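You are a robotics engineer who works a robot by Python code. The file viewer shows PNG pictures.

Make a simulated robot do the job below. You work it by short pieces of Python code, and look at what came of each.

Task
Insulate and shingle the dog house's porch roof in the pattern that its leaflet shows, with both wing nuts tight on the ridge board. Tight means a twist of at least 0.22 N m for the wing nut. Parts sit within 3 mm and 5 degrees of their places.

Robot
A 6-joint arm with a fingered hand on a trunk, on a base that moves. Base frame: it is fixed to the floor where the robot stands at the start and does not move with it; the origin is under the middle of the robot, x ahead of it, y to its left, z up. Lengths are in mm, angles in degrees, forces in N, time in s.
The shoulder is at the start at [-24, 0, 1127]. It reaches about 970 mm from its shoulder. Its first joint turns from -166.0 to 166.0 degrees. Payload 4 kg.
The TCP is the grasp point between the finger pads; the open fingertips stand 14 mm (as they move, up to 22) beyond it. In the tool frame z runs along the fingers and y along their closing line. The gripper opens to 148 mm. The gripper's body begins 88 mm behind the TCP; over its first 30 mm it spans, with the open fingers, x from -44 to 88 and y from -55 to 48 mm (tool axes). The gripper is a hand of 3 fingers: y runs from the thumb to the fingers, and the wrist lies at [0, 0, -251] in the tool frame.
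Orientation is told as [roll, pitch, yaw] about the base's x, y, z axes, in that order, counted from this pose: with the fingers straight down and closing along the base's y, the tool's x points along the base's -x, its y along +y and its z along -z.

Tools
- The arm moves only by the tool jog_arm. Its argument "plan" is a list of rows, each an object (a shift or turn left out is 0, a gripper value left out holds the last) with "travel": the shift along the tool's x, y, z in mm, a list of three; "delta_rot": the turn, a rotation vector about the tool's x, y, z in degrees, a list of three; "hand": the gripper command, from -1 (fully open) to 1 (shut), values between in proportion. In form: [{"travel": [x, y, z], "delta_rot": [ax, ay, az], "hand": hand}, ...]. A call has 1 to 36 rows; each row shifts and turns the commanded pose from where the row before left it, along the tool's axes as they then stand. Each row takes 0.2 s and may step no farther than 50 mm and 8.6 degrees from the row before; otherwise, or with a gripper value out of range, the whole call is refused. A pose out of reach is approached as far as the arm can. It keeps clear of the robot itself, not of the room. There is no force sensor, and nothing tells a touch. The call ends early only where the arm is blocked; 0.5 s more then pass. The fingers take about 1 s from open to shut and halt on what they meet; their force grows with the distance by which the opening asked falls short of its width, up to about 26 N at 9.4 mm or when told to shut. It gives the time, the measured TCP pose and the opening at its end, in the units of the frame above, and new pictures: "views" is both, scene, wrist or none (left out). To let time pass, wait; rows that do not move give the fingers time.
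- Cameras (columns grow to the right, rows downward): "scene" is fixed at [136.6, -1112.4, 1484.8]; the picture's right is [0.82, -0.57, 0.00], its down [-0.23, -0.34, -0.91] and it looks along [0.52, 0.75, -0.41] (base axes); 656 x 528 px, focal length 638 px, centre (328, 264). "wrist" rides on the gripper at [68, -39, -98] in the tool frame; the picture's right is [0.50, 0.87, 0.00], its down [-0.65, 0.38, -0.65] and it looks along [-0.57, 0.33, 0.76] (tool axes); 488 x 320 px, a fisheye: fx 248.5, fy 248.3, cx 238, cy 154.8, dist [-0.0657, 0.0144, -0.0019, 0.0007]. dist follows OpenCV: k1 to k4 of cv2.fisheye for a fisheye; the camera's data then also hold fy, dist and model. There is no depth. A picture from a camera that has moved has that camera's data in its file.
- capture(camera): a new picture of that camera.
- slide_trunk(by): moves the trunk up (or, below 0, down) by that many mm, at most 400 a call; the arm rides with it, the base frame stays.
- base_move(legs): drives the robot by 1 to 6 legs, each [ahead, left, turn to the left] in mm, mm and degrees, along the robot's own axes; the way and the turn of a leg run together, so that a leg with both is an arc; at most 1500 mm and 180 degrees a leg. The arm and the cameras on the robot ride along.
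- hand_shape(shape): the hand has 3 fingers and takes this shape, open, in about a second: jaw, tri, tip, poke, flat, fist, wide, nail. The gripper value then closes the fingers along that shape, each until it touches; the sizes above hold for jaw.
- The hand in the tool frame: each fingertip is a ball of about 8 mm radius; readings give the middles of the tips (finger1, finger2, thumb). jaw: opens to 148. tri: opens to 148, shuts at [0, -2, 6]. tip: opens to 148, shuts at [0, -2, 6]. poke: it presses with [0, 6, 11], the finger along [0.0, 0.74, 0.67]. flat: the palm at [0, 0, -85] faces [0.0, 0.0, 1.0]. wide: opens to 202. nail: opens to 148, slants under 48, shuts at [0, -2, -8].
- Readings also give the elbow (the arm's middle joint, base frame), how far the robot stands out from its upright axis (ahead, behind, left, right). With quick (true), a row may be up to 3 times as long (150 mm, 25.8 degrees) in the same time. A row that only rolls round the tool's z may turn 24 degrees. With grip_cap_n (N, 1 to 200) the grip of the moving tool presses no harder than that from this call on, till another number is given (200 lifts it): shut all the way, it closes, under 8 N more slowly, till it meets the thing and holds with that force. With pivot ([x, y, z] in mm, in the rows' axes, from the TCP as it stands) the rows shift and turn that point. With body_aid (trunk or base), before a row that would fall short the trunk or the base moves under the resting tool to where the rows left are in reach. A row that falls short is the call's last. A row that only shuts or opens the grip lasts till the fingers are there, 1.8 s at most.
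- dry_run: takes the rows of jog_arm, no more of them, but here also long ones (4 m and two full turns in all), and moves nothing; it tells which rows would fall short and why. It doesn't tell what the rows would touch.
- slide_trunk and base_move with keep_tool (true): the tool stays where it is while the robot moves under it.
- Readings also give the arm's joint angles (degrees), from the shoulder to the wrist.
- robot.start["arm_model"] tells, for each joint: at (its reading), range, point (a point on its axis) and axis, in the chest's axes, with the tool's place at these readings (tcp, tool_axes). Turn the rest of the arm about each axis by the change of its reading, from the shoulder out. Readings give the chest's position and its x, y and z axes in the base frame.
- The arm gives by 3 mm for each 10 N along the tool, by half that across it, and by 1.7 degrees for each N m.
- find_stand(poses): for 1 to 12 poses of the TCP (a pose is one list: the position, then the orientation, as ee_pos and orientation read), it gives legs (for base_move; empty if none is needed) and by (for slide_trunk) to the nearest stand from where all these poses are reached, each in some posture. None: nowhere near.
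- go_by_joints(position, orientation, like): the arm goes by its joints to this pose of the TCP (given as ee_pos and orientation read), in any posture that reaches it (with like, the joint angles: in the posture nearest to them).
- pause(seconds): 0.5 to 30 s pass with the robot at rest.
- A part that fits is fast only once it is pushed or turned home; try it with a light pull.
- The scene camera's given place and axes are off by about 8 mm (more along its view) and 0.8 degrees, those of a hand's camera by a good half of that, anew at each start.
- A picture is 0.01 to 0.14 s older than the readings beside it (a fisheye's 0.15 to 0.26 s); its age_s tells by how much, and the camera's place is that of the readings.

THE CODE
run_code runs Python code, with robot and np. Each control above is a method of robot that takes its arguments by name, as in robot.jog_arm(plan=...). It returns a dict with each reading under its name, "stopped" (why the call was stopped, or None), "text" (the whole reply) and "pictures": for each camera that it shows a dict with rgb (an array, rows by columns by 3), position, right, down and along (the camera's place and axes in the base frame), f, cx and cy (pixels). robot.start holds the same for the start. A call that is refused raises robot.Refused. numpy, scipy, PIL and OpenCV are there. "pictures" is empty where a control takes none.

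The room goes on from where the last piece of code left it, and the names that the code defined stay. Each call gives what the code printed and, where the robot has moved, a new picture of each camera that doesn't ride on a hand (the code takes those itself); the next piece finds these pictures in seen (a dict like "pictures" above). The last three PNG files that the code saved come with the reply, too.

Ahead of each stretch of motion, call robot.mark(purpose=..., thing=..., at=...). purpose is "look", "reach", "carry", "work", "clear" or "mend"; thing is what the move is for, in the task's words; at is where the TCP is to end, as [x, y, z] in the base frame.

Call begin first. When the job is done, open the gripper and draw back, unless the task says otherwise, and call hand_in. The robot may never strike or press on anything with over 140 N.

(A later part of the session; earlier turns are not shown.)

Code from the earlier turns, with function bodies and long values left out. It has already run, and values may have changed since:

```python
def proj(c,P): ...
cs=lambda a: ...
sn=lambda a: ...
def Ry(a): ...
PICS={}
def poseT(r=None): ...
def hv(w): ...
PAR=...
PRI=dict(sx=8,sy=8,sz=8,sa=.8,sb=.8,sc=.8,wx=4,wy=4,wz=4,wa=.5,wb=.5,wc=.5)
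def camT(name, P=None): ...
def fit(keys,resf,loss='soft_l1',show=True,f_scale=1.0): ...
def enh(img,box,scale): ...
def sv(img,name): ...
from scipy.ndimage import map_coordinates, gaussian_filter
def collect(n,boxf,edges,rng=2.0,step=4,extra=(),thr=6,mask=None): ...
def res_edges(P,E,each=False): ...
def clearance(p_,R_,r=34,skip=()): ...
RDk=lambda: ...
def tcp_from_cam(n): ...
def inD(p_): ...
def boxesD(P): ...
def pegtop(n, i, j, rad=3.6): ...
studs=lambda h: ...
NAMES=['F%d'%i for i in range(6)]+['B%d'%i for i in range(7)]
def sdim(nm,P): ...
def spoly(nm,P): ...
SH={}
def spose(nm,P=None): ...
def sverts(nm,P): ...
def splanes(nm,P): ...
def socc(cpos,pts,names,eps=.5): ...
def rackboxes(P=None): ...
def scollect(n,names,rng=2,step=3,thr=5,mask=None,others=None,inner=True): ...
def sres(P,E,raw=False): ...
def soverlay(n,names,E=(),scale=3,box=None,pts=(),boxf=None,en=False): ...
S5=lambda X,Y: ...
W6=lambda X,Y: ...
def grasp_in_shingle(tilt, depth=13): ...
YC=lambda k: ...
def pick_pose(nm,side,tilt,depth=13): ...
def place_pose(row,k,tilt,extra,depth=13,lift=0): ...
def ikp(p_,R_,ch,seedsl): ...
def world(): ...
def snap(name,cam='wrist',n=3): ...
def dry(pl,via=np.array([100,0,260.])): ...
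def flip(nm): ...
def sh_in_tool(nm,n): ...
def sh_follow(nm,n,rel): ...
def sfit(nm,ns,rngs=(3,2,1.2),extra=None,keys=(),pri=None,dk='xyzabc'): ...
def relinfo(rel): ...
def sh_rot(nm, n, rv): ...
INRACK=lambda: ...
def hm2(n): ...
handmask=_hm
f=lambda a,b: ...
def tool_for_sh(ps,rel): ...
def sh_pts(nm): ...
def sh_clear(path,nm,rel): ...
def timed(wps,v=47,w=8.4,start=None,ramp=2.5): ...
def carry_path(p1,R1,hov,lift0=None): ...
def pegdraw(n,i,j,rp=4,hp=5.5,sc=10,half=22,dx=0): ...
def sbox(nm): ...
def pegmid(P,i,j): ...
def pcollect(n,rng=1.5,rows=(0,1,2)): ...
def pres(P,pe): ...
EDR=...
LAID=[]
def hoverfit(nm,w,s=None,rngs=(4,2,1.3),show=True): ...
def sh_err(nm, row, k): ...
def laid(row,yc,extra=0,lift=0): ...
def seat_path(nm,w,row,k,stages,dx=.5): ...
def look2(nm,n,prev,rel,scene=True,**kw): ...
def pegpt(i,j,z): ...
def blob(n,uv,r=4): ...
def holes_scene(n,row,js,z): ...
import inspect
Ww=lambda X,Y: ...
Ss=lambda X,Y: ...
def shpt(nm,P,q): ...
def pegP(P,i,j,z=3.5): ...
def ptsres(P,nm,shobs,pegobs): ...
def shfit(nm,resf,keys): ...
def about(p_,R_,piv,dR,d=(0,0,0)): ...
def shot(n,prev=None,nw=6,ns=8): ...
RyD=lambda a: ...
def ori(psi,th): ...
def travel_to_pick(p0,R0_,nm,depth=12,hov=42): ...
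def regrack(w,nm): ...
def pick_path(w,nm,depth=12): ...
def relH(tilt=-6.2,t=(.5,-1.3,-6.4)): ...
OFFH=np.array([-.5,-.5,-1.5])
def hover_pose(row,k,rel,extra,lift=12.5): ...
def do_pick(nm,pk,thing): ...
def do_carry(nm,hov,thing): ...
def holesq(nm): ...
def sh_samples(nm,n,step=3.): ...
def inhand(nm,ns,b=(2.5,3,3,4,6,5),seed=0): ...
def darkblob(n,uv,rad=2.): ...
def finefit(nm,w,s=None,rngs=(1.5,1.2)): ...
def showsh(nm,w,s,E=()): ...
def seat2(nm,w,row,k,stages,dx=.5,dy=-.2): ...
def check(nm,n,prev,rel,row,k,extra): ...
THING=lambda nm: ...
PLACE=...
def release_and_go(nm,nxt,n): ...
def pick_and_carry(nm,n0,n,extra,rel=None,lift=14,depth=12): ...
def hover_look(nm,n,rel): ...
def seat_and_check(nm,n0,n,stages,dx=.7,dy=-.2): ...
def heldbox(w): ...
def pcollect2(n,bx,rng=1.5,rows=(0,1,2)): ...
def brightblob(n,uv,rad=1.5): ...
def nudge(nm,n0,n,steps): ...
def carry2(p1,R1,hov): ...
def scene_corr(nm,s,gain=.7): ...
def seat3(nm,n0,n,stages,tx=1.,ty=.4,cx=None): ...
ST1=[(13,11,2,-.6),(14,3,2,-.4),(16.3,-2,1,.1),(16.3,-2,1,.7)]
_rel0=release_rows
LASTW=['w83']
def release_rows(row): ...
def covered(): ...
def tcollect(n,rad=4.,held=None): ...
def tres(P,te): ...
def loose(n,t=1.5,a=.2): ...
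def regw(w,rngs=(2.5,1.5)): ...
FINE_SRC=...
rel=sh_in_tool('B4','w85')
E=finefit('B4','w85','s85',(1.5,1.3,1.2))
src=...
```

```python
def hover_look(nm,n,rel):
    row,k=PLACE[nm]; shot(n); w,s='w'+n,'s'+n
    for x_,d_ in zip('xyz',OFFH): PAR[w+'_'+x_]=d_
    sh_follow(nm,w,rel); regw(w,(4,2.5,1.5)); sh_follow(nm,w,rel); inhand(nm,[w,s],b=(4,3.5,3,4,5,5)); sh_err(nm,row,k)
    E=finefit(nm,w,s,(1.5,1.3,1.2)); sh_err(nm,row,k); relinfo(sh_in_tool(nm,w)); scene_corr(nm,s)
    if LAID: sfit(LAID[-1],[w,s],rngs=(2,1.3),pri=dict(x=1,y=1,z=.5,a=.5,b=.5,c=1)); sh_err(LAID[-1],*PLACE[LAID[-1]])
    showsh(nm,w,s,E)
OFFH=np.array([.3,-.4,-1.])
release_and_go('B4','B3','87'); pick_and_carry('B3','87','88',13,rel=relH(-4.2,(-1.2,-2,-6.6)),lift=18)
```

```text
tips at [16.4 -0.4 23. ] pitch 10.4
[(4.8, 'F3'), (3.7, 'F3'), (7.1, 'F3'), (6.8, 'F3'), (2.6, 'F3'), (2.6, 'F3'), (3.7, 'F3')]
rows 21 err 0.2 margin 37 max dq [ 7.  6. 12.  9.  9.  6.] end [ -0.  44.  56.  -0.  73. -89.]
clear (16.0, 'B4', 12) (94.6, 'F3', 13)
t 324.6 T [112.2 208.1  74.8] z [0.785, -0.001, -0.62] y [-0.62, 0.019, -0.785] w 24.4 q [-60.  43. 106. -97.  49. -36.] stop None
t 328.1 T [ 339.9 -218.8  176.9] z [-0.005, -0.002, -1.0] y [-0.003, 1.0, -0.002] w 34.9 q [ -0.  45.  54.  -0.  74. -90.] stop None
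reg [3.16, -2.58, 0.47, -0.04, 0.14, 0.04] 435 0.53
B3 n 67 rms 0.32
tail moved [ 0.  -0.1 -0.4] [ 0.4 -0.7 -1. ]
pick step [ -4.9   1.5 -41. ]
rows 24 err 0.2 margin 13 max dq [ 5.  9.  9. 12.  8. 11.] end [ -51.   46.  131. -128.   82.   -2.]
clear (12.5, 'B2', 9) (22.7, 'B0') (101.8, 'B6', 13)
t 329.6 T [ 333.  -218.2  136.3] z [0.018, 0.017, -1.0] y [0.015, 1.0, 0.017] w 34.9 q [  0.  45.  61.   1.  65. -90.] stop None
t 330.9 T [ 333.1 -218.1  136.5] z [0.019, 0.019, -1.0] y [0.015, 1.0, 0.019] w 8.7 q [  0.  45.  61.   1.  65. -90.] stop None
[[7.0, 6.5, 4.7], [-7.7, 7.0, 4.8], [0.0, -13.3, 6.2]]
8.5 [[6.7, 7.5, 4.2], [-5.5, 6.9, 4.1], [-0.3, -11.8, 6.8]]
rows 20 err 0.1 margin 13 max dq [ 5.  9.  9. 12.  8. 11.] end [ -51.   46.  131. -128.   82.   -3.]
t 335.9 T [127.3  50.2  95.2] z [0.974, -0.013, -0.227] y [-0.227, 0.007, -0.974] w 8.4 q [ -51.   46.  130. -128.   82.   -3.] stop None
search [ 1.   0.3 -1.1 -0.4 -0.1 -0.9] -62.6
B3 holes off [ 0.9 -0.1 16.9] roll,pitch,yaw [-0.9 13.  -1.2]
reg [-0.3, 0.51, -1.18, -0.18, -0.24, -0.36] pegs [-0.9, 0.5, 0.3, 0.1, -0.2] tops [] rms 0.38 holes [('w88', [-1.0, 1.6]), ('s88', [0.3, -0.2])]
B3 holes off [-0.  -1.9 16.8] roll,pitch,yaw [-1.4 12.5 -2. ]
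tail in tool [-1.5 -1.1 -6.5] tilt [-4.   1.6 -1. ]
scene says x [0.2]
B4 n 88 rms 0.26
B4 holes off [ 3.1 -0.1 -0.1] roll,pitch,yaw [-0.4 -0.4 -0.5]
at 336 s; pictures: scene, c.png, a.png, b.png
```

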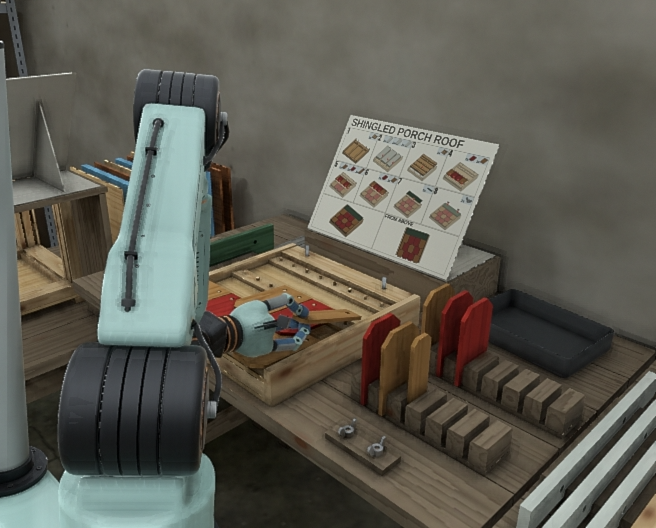

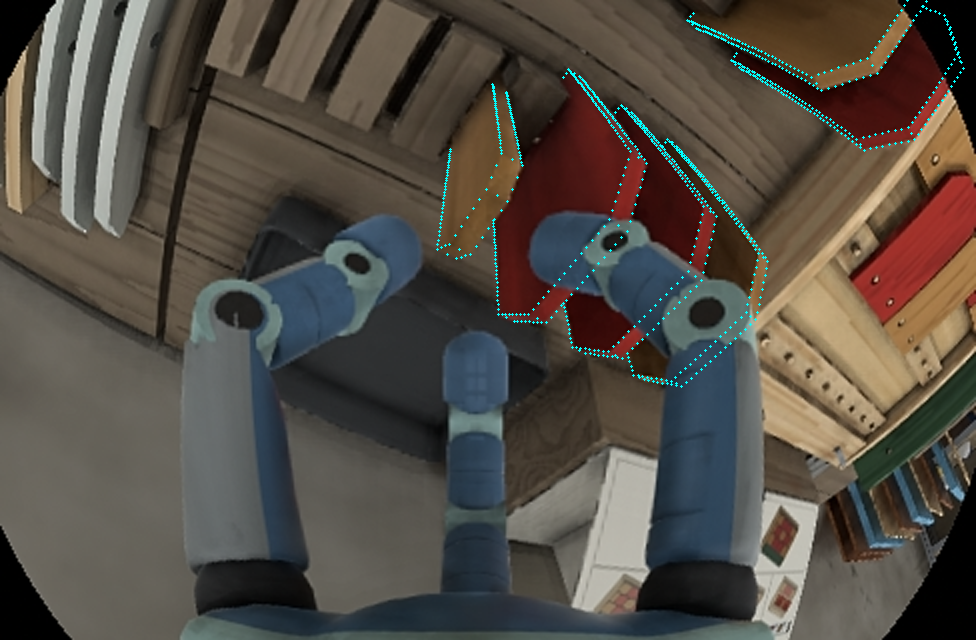

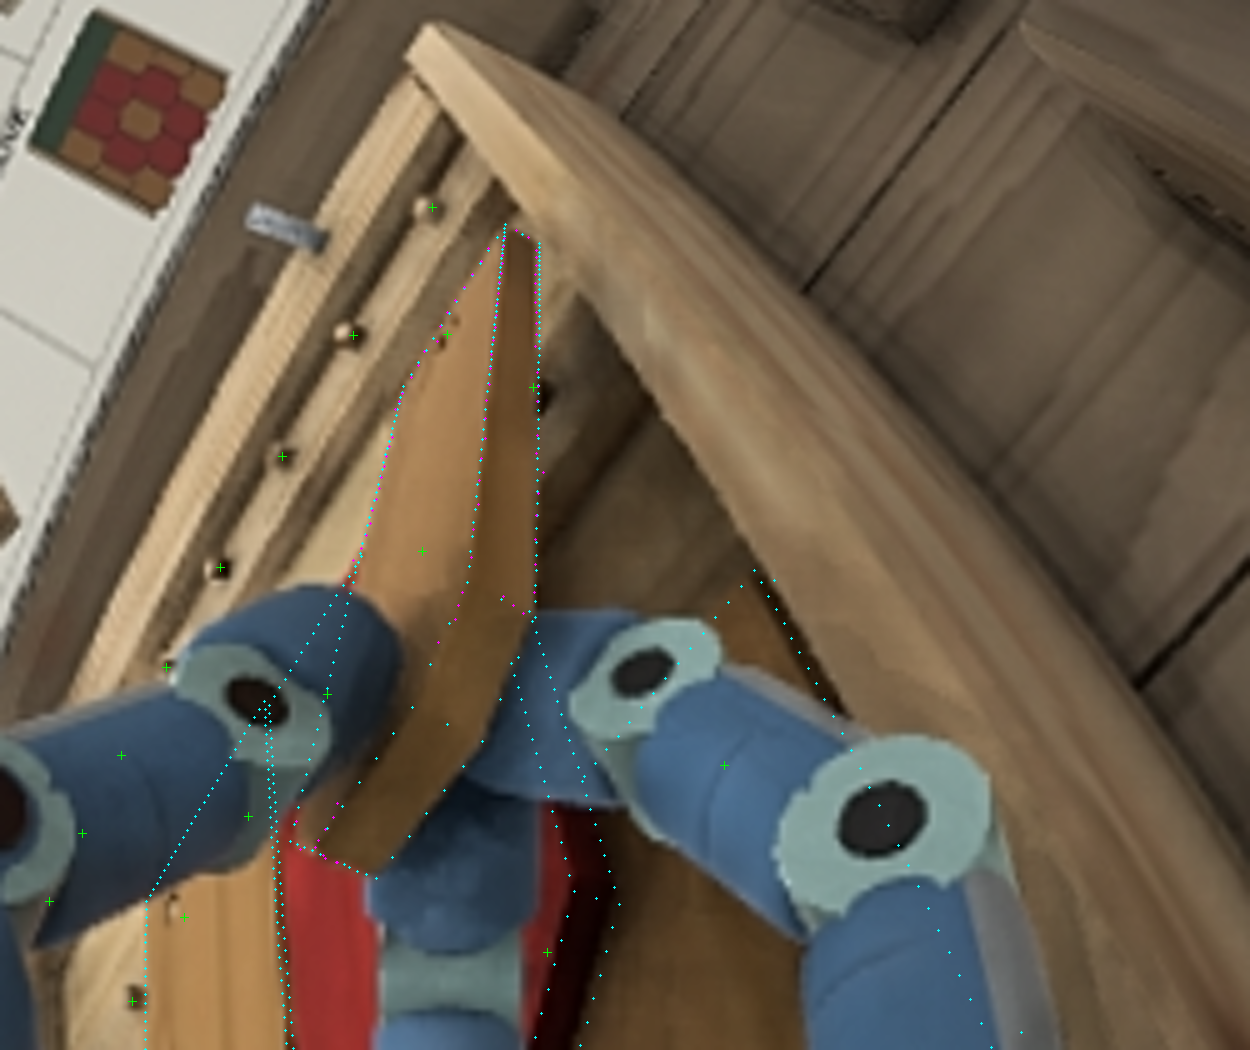

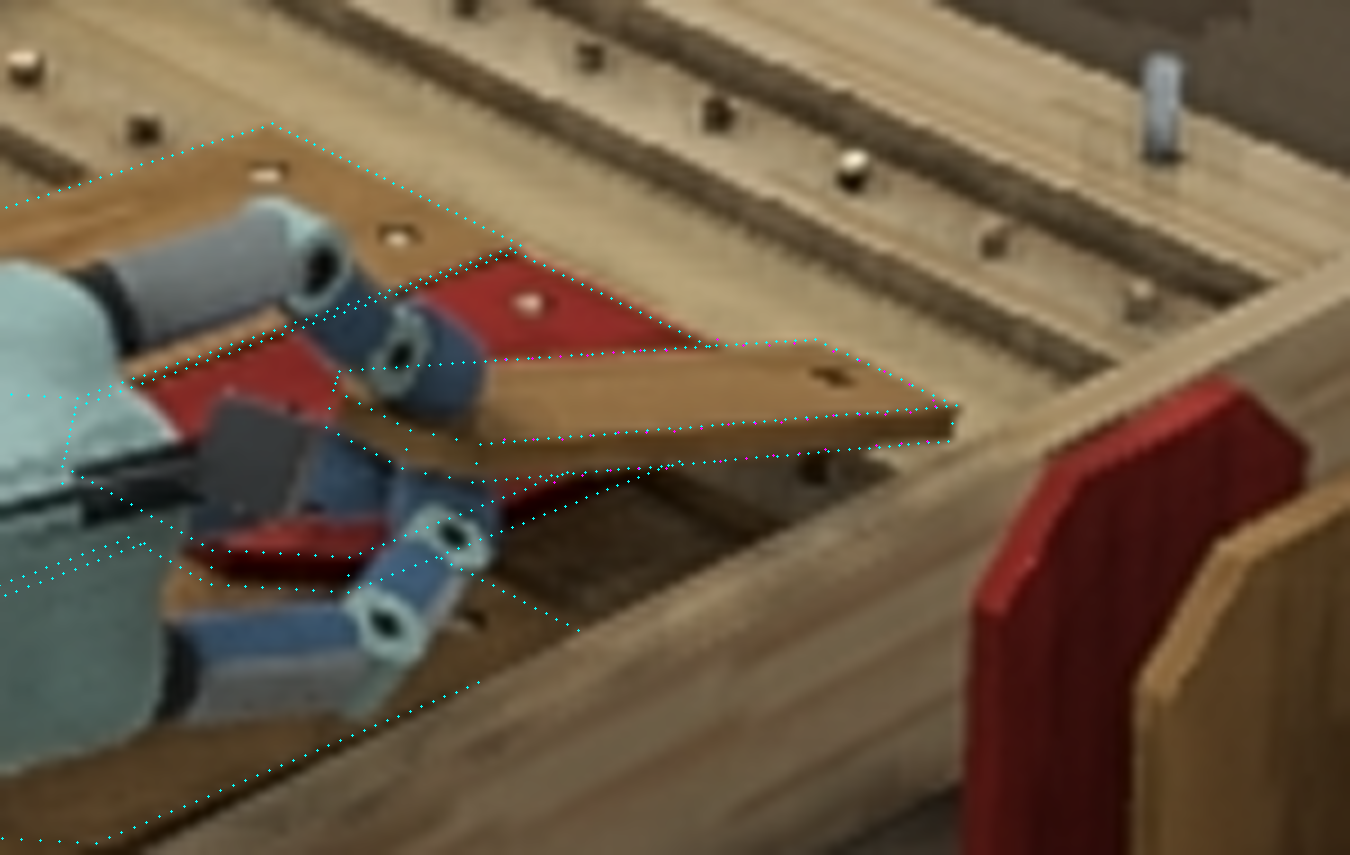

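```python
seat3('B3','88','89',ST1,ty=.2); LASTW[0]='w89'
```

```text
scene says x [0.2]
(5.0, 'sideR')
rows 6 err 0.1 margin 15 max dq [1. 2. 1. 2. 3. 1.] end [ -49.   45.  132. -131.   78.   -1.]
t 337.8 T [129.8  48.9  84.7] z [0.958, 0.02, -0.286] y [-0.286, 0.019, -0.958] w 8.4 q [ -49.   45.  131. -131.   78.   -1.] stop None
B3 holes off [ 0.7  0.3 -0.6] roll,pitch,yaw [-0.2 16.2 -0.1]
search [-0.5 -0.3 -0.2  0.9 -0.1  1.7] -66.0
reg [-0.5, 0.13, -1.14, -0.26, -0.21, -0.47] pegs [-0.8, 0.9, -0.0, -0.0] tops [(1, 1, [0.4, 1.2])] rms 0.29 holes [('s89', [0.3, 0.1])]
B3 holes off [2.5 1.3 3.1] roll,pitch,yaw [-0.1 13.7  0.1]
tail in tool [-1.9 -0.1 -6. ] tilt [-1.6  1.3 -0.9]
at 338 s; pictures: scene, a.png, b.png, c.png
```

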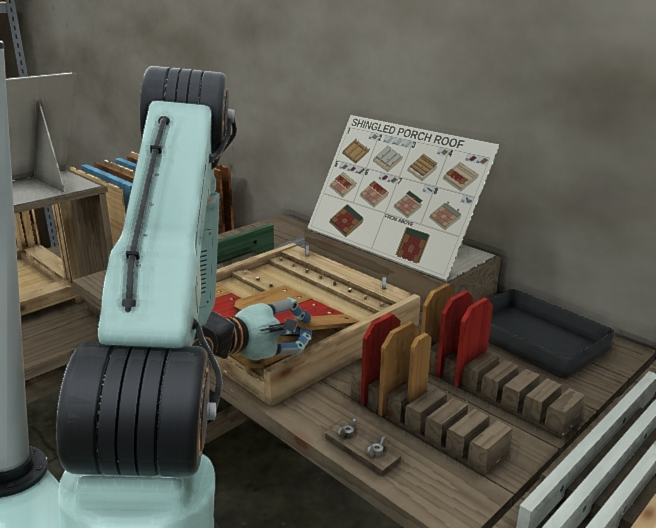

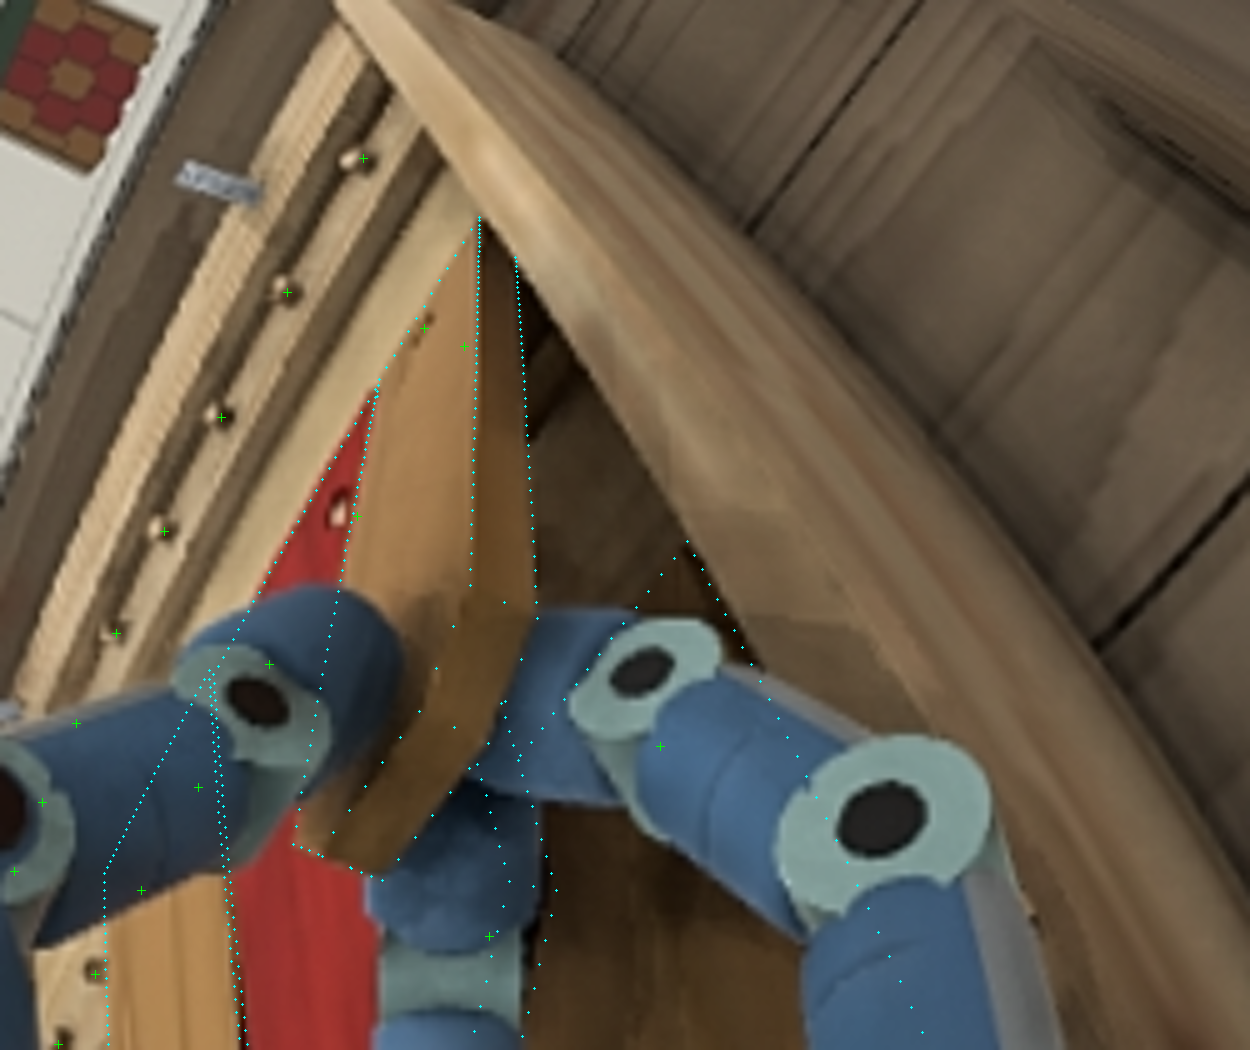

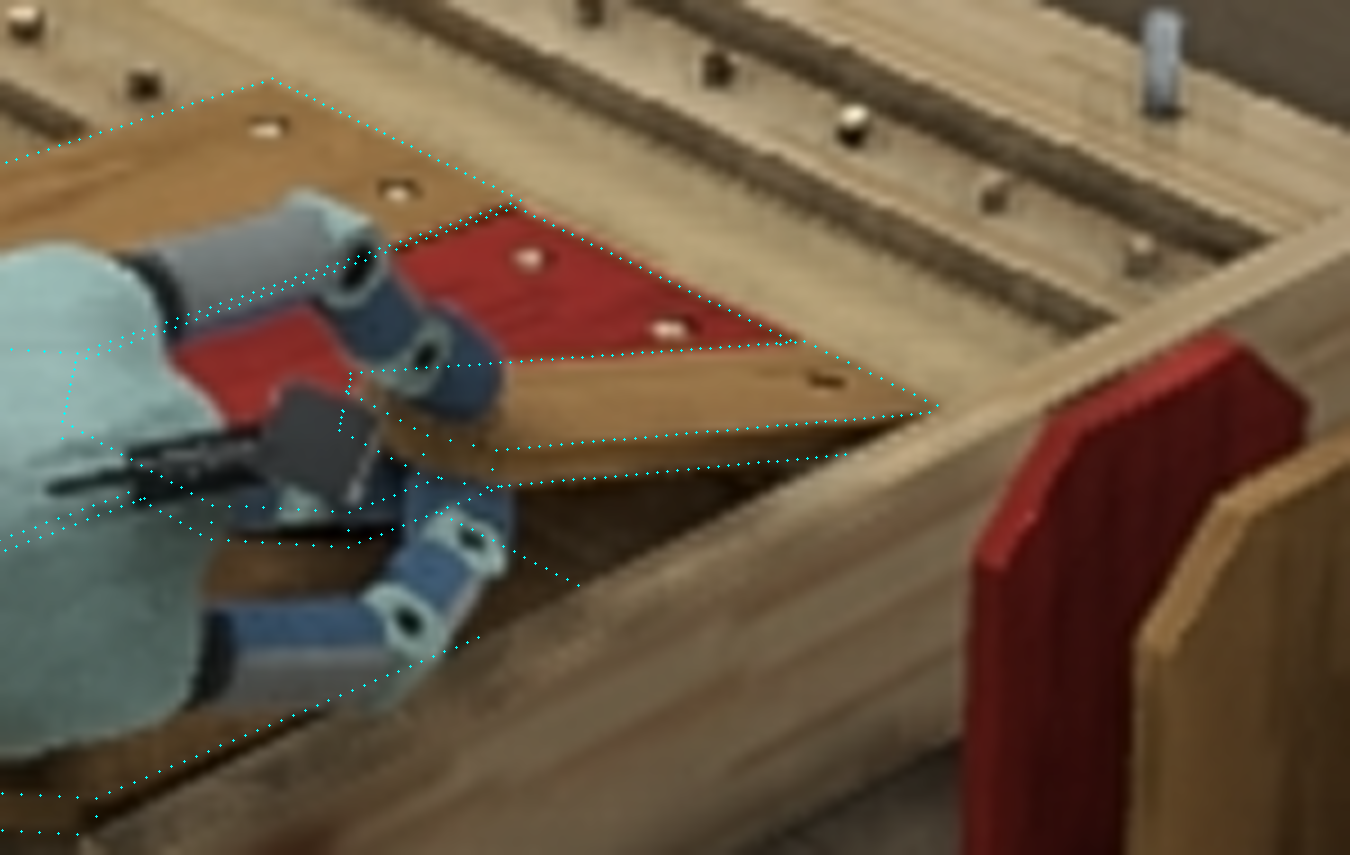

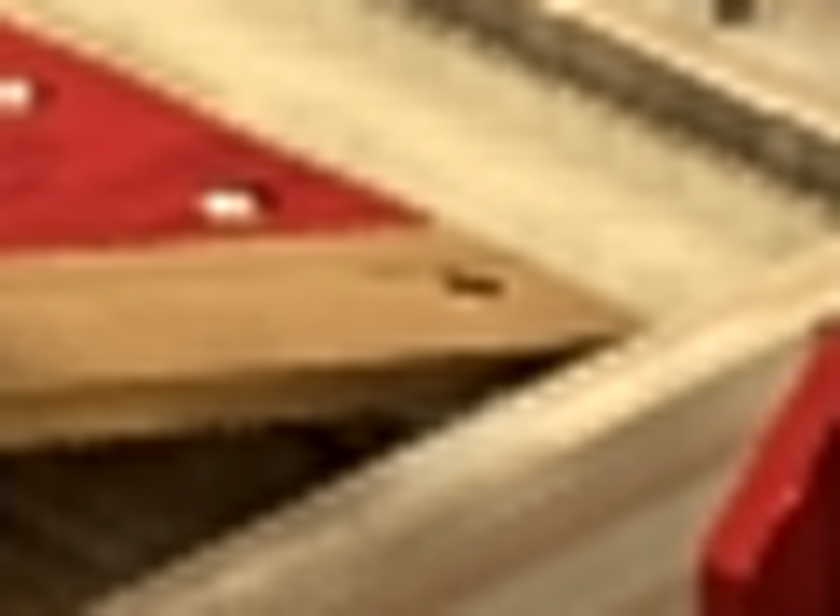

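```python
sB3=SH['B3']; SH['B3']=(sB3[0]+[0,0,500],sB3[1]); sB4=SH['B4']; SH['B4']=(sB4[0]+[0,0,500],sB4[1])
SH['B5']=(laid(1,YC(-2))[0]+RDk()@[1.5,-1,0],laid(1,YC(-2))[1]); sfit('B5',['w85','w86','s85'],rngs=(3,2,1.3),pri=dict(x=1,y=2,z=.5,a=.5,b=.5,c=1)); sh_err('B5',1,-2)
SH['B3']=sB3; SH['B4']=sB4
print('B5 right edge y at tail/head',[inD(shpt('B5',PAR,[x_,-44.1,8])[0])[1].round(1) for x_ in(20,150)],'B3 left',[inD(shpt('B3',PAR,[x_,21.55,0])[0])[1].round(1) for x_ in(10,150)],'B3 right',[inD(shpt('B3',PAR,[x_,-21.55,0])[0])[1].round(1) for x_ in(10,150)],'side',PAR['ts']-PAR['Dy'])
```

```text
B5 n 292 rms 0.34
B5 holes off [ 0.5 -1.   0.3] roll,pitch,yaw [-0.1 -0.2  0.7]
B5 right edge y at tail/head [np.float64(44.6), np.float64(46.2)] B3 left [np.float64(46.2), np.float64(46.5)] B3 right [np.float64(3.1), np.float64(3.4)] side -0.9726349206649054
at 338 s; pictures: none, as the robot has not moved
```

```python
RDY=[0.]
src=inspect.getsource(release_rows).replace("f=np.array([f0[0]-b,f0[1],","f=np.array([f0[0]-b,f0[1]+RDY[0],").replace("(pa,Ra,hv(18))]","(pa+RDk()@[0,RDY[0]*.8,0],Ra,hv(18))]"); RSRC=src; exec(src)
RDY[0]=-2.0
release_and_go('B3','B2','90'); RDY[0]=0.; pick_and_carry('B2','90','91',13,lift=15)
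```

```text
tips at [  16.7 -157.9   23.6] pitch 12.1
[(6.9, 'sideR'), (4.9, 'B5'), (4.0, 'B5'), (0.5, 'B5'), (-3.2, 'B5'), (-0.8, 'B5'), (3.4, 'sideR')]
rows 21 err 0.2 margin 11 max dq [ 5.  8. 13. 14.  9. 11.] end [ -4.  44.  55.  -1.  73. -86.]
clear (14.8, 'sideR', 12) (98.9, 'B6', 13)
t 340.0 T [107.9  46.8  78.4] z [0.789, 0.026, -0.614] y [-0.614, 0.033, -0.788] w 21.1 q [ -48.   32.  133. -126.   50.  -11.] stop None
t 343.4 T [ 338.4 -179.   180.1] z [-0.007, 0.004, -1.0] y [0.007, 1.0, 0.003] w 36.6 q [ -4.  45.  53.  -0.  75. -86.] stop None
reg [1.58, -0.6, 0.43, 0.05, 0.19, -0.04] 305 0.39
B2 n 90 rms 0.42
tail moved [-0.1 -0.   0.1] [ 0.1 -0.  -0.1]
pick step [ -4.1   1.1 -43.2]
rows 25 err 0.1 margin 27 max dq [6. 6. 8. 8. 7. 6.] end [ -66.   61.   85. -106.   73.  -32.]
clear (13.6, 'B1', 9) (24.1, 'B1') (97.8, 'F5', 13)
t 344.9 T [ 333.  -178.4  133.8] z [0.009, 0.003, -1.0] y [0.005, 1.0, 0.003] w 36.6 q [ -4.  46.  60.  -0.  66. -86.] stop None
t 346.4 T [ 332.9 -178.4  134. ] z [0.009, 0.003, -1.0] y [0.005, 1.0, 0.003] w 10.6 q [ -4.  46.  60.  -0.  66. -86.] stop None
[[12.8, 7.4, 5.1], [-7.2, 6.0, 6.3], [0.0, -14.6, 5.8]]
9.3 [[5.5, 6.7, 2.8], [-5.4, 6.4, 4.6], [0.0, -13.2, 6.0]]
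rows 21 err 0.1 margin 27 max dq [6. 6. 8. 8. 7. 6.] end [ -66.   61.   85. -106.   73.  -32.]
t 351.7 T [130.9 296.8  95.1] z [0.975, -0.011, -0.222] y [-0.221, 0.008, -0.975] w 9.1 q [ -66.   60.   86. -106.   73.  -32.] stop None
search [-0.6 -0.   0.2 -2.2 -0.4 -0.1] -90.8
B2 holes off [-2.6 -1.5 18.5] roll,pitch,yaw [-2.  12.8 -0.1]
reg [-0.99, -1.08, -0.34, -0.16, 0.13, -0.2] pegs [-0.2, 0.5, 0.3] tops [(0, 5, [0.0, -0.4]), (0, 6, [0.0, 0.8]), (1, 4, [0.8, 0.0])] rms 0.3 holes [('w91', [0.3, -0.6]), ('s91', [0.2, -0.2]), ('s91', [-0.1, -0.1])]
B2 holes off [-3.6 -0.6 18.7] roll,pitch,yaw [-1.8 12.9  0.4]
tail in tool [-0.9 -2.3 -7.7] tilt [-4.5 -0.5 -2. ]
scene says x [ 0.2 -0.9]
B3 n 41 rms 0.33
B3 holes off [ 2.4 -3.   0.8] roll,pitch,yaw [ 0.5 -0.7  0.2]
at 352 s; pictures: scene, c.png, a.png, b.png
```

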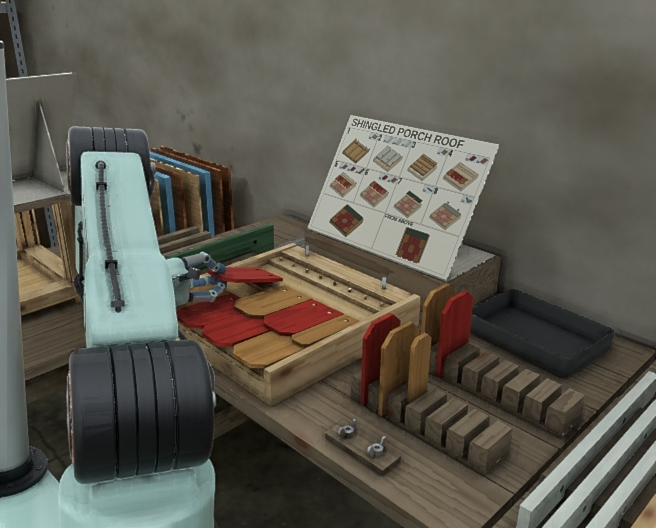

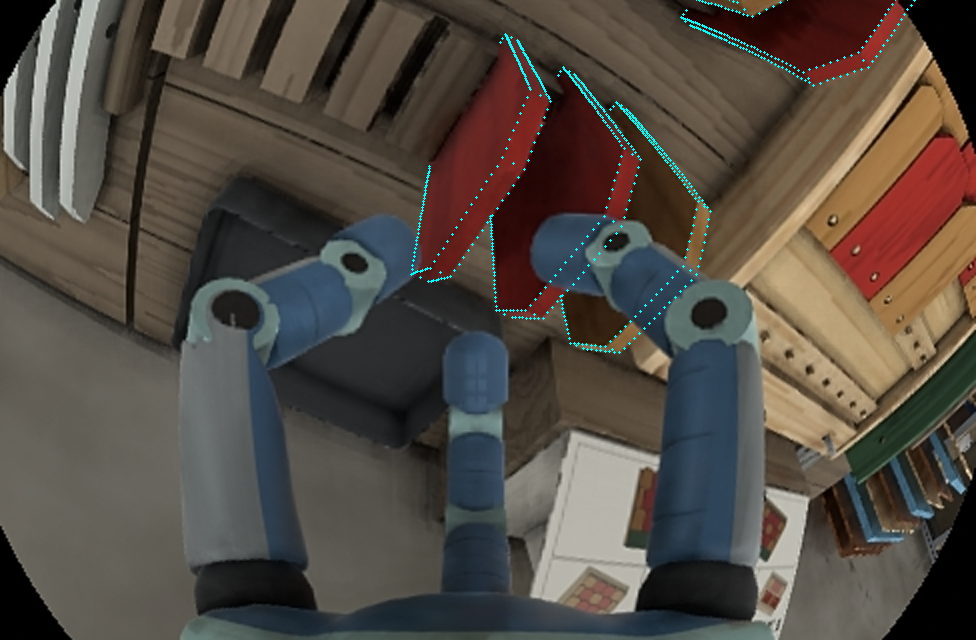

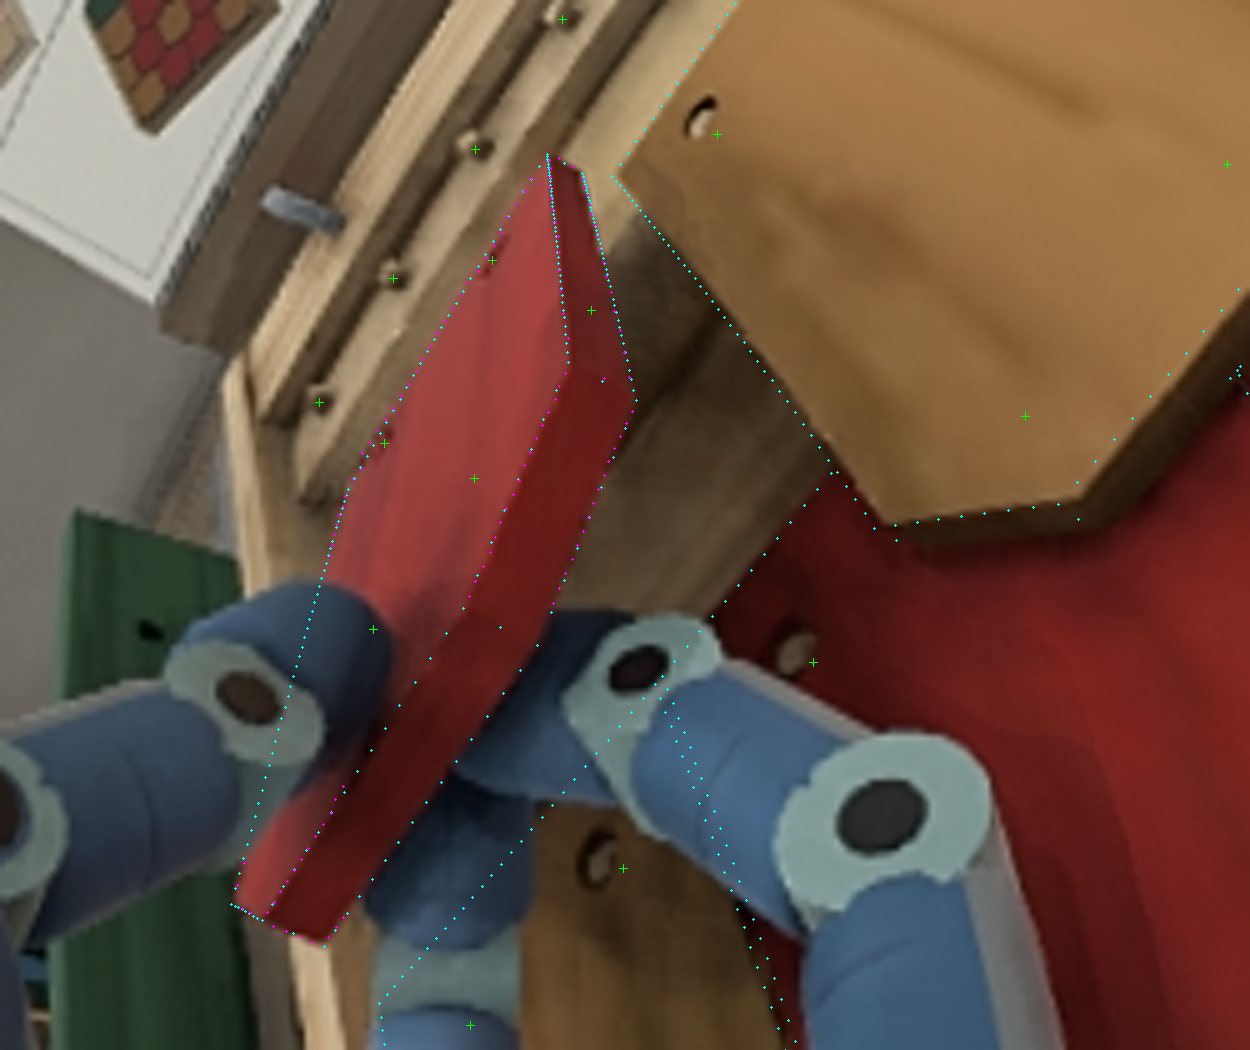

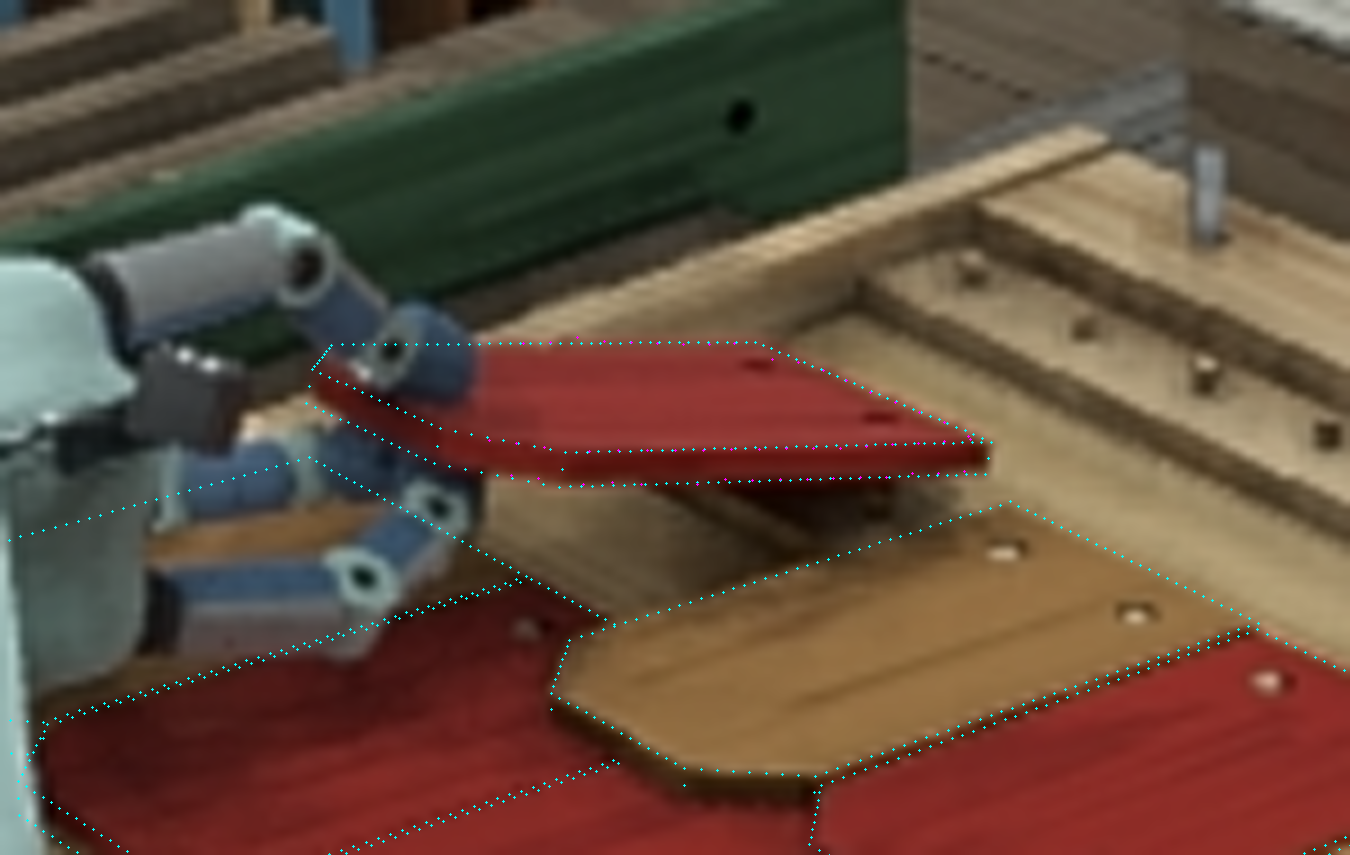

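```python
seat3('B2','91','92',ST1,ty=.3); LASTW[0]='w92'
sv(enh(PICS['s92']['rgb'],(225,285,365,375),10),'c.png')
```

```text
scene says x [ 0.2 -0.9]
(2.1, 'F5')
rows 6 err 0.0 margin 42 max dq [0. 1. 1. 1. 2. 1.] end [ -66.   61.   84. -104.   70.  -33.]
t 353.6 T [135.6 298.3  82.2] z [0.961, -0.023, -0.274] y [-0.273, 0.034, -0.961] w 9.1 q [ -66.   61.   84. -104.   70.  -33.] stop None
B2 holes off [ 0.5 -0.3 -1.5] roll,pitch,yaw [-0.6 16.2 -0.3]
search [-0.2 -0.2 -0.3  0.2 -0.1  0.2] -90.0
reg [-0.44, -2.46, 0.5, -0.25, 0.1, -0.18] pegs [0.4, 0.1, -0.1] tops [(1, 4, [1.2, 0.0])] rms 0.26 holes [('w92', [0.2, -0.7]), ('s92', [0.0, -0.2]), ('s92', [0.4, -0.1])]
B2 holes off [ 1.7 -0.2  3.8] roll,pitch,yaw [-0.2 13.4 -0.2]
tail in tool [-0.7 -1.6 -7.9] tilt [-1.7 -0.6 -1.7]
at 354 s; pictures: scene, a.png, b.png, c.png
```

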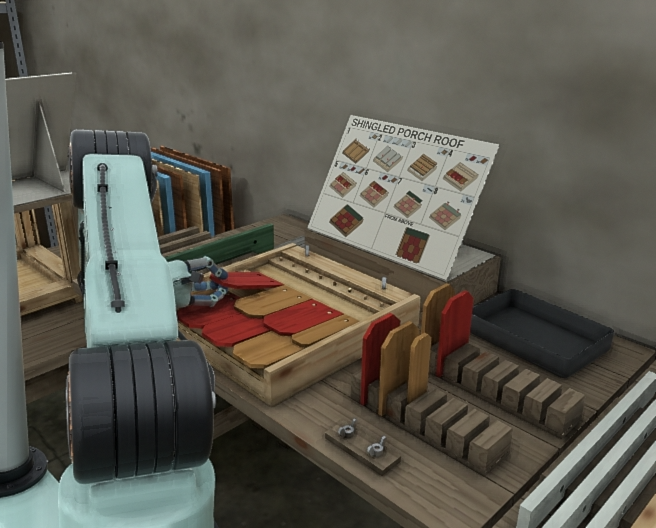

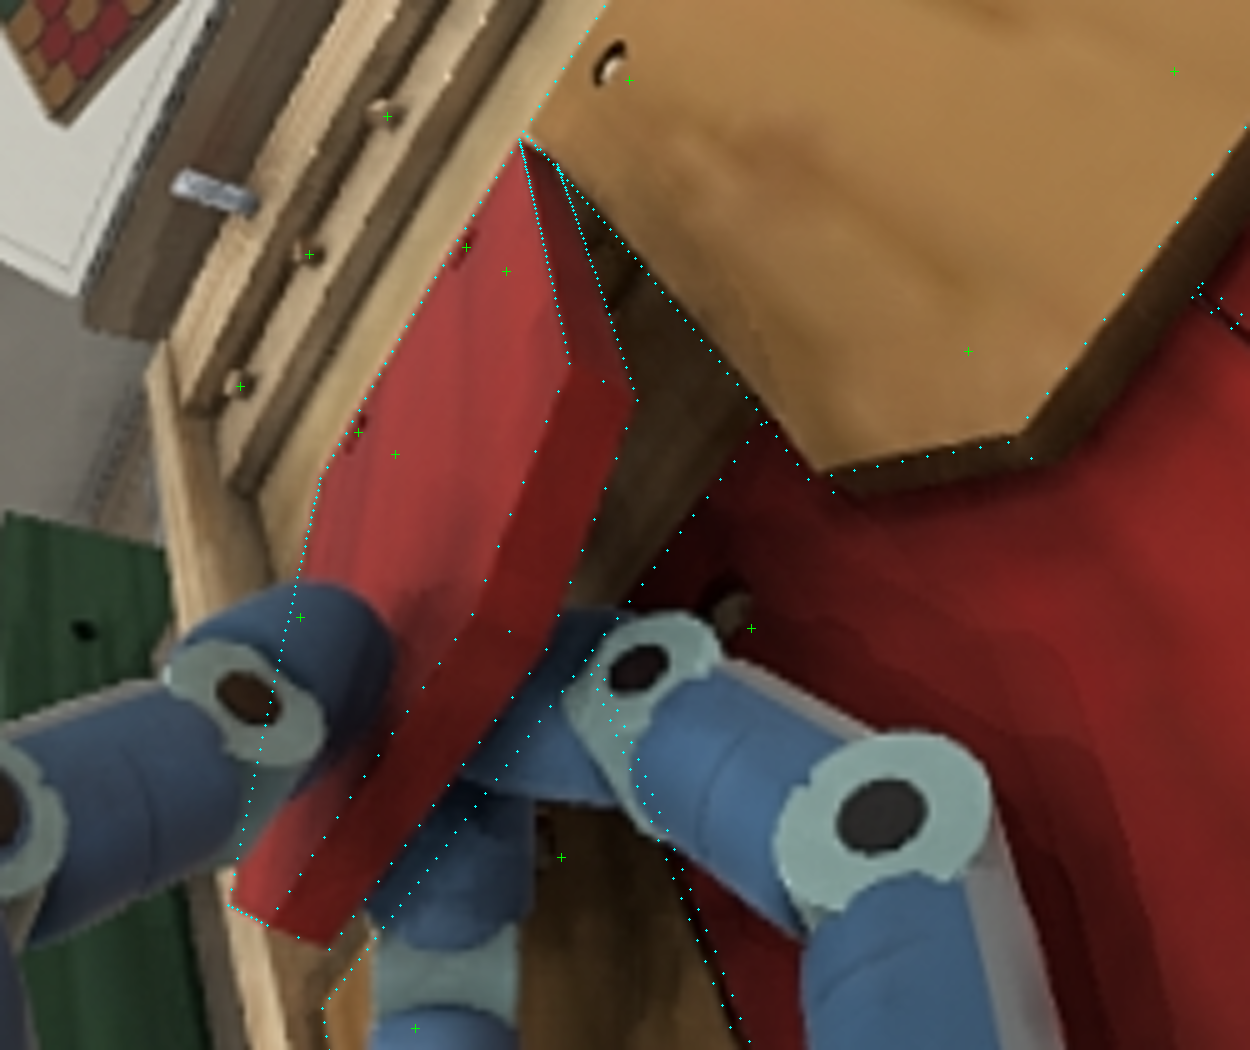

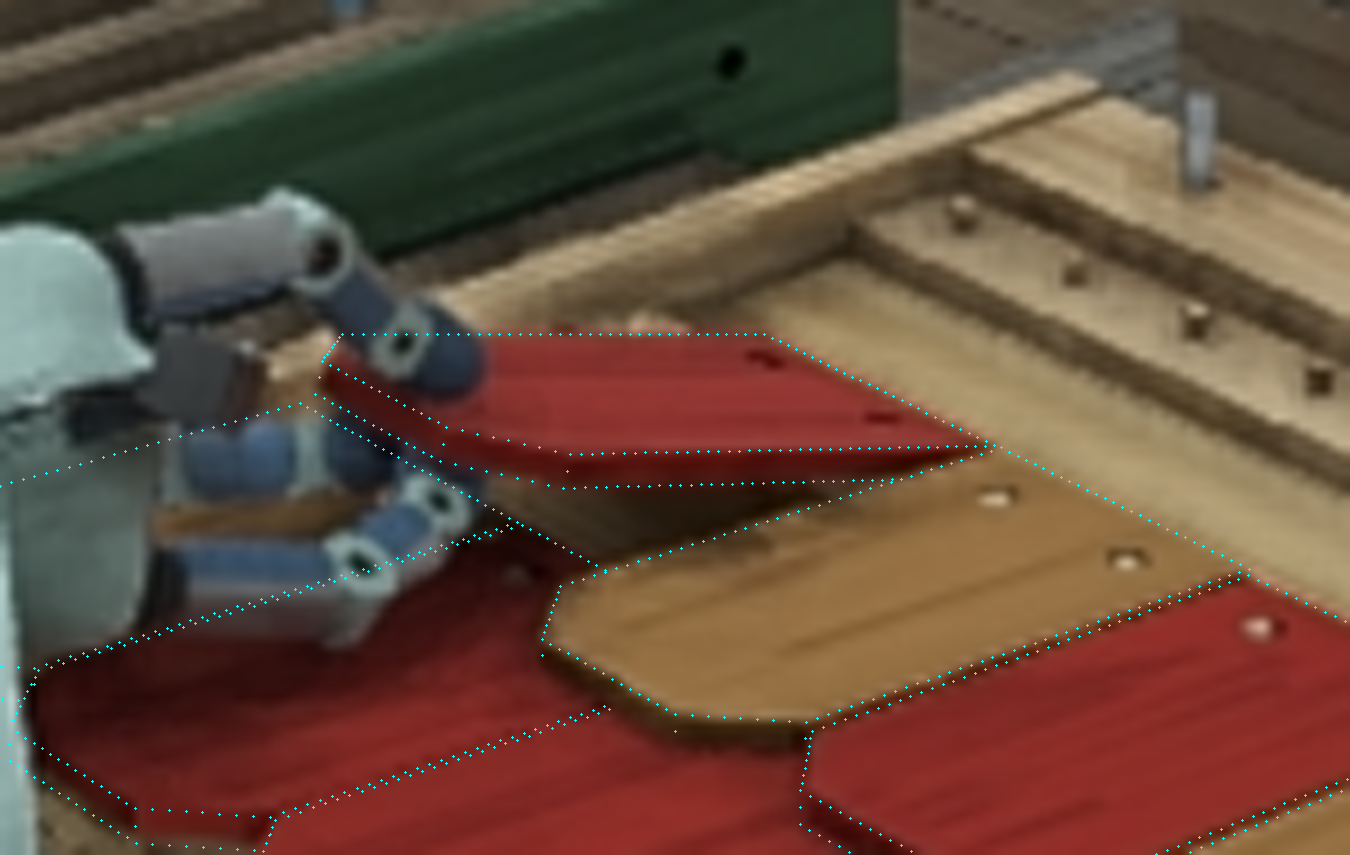

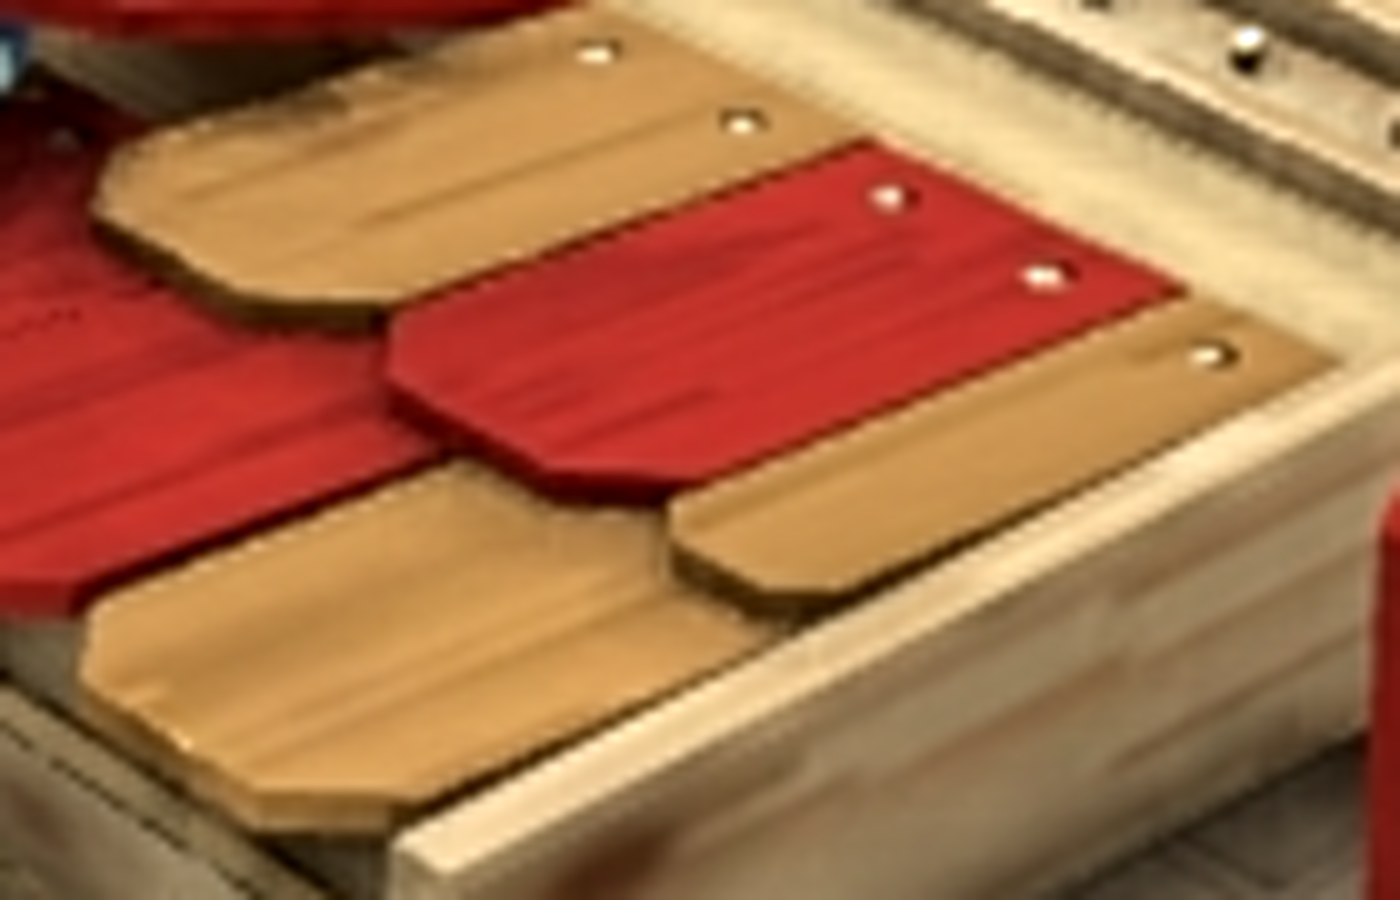

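```python
def release_rows(row):
    if row==0: return _rel0(0)
    w=LASTW[0]; pa,Ra=poseT(); pc,Rc=tcp_from_cam(w); Rb=RDk()@Ry(PAR['bs']); o_=laid(row,YC(0))[0]; ft=np.array([0,8.5,6.])
    z=Rb.T@Rc[:,2]; th0=-np.degrees(np.arcsin(z[2])); f0=Rb.T@(pc+Rc@ft-o_); print('tips at',f0.round(1),'pitch',round(th0,1))
    for zt in np.arange(10.8,20,.7):
        path=[(pa,Ra,1.),(pa+RDk()@[0,RDY[0]*.8,0],Ra,hv(18))]
        for t,zz,b in((.36,.2,.5),(.72,.62,2),(1,1,5),(1.1,1,13),(1.25,1,26)):
            dR=Rb@Ry((29-th0)*t)@Rb.T; f=np.array([f0[0]-b,f0[1]+RDY[0],f0[2]+(zt-f0[2])*zz+(2 if b>20 else 0)]); R_=dR@Rc; p_=o_+Rb@f-R_@ft
            path.append((pa+p_-pc,dR@Ra,hv(18 if b<20 else 22)))
        cl=[clearance(p_+pc-pa,R_,8+37*(1-h))[:2] for p_,R_,h in path]
        if min(cl[2:])[0]>1.5: break
    print(round(zt,1),cl); assert min(cl)[0]>0; return path
release_and_go('B2','F2','93'); pick_and_carry('F2','93','94',13,rel=relH(-4.0,(-1.2,-1.5,-6.6)),lift=18)
```

```text
tips at [17.3 89.6 21.9] pitch 11.7
10.8 [(4.1, 'F5'), (3.0, 'F5'), (6.3, 'F5'), (6.2, 'F5'), (2.5, 'F5'), (2.5, 'F5'), (3.6, 'F5')]
rows 21 err 0.2 margin 41 max dq [8. 6. 3. 7. 6. 6.] end [ -5.  19. 101.  -1.  53. -84.]
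clear (12.9, 'B2', 26) (93.2, 'F4', 13)
t 356.4 T [112.5 297.4  73.8] z [0.789, -0.019, -0.614] y [-0.613, 0.044, -0.789] w 23.7 q [-65.  52.  85. -84.  53. -49.] stop None
t 359.9 T [ 174.8 -177.5  178.6] z [-0.0, 0.005, -1.0] y [0.0, 1.0, 0.005] w 36.5 q [ -5.  19. 101.  -1.  52. -84.] stop None
reg [0.63, -2.11, -0.96, 0.15, 0.19, -0.09] 326 0.36
F2 n 75 rms 0.42
tail moved [ 0.8  0.5 -1.5] [-0.2 -0.  -0. ]
pick step [  0.8  -0.9 -42.4]
rows 25 err 0.1 margin 38 max dq [8. 6. 6. 7. 7. 4.] end [ -69.   67.   67. -100.   72.  -44.]
clear (14.0, 'F1', 23) (24.5, 'F1') (100.9, 'F4', 13)
t 361.5 T [ 175.8 -179.   134. ] z [-0.0, 0.005, -1.0] y [0.0, 1.0, 0.005] w 36.5 q [ -5.  23. 103.  -1.  46. -85.] stop None
t 363.0 T [ 177.  -179.1  134.3] z [0.002, 0.005, -1.0] y [-0.0, 1.0, 0.005] w 8.2 q [ -5.  23. 103.  -1.  46. -85.] stop None
[[7.2, 4.8, 7.2], [-11.1, 5.4, 5.9], [-0.7, -16.9, 7.6]]
8.7 [[5.5, 5.5, 4.8], [-7.1, 4.5, 3.9], [0.0, -14.4, 6.5]]
rows 21 err 0.1 margin 38 max dq [8. 6. 6. 7. 7. 5.] end [ -69.   67.   67. -100.   72.  -44.]
t 368.4 T [132.4 364.   91.9] z [0.972, -0.022, -0.235] y [-0.235, -0.0, -0.972] w 8.7 q [ -69.   68.   66. -100.   72.  -46.] stop None
search [-3.6 -2.1  0.7  1.   0.5  0.2] -58.1
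F2 holes off [-4.1 -2.8 14.6] roll,pitch,yaw [ 0.7 13.7 -0.3]
reg [0.04, -2.4, -0.56, 0.07, 0.04, 0.08] pegs [0.1, -0.2] tops [(1, 6, [0.8, 0.0])] rms 0.38 holes [('w94', [-0.5, 0.9])]
F2 holes off [-3.1 -3.1 14.1] roll,pitch,yaw [ 0.5 13.7 -1. ]
tail in tool [-0.9 -2.  -9.1] tilt [-4.5  0.6  1. ]
B2 n 148 rms 0.48
B2 holes off [-0.5 -1.2  0.7] roll,pitch,yaw [ 0.7 -0.2 -0.4]
at 369 s; pictures: scene, c.png, a.png, b.png
```

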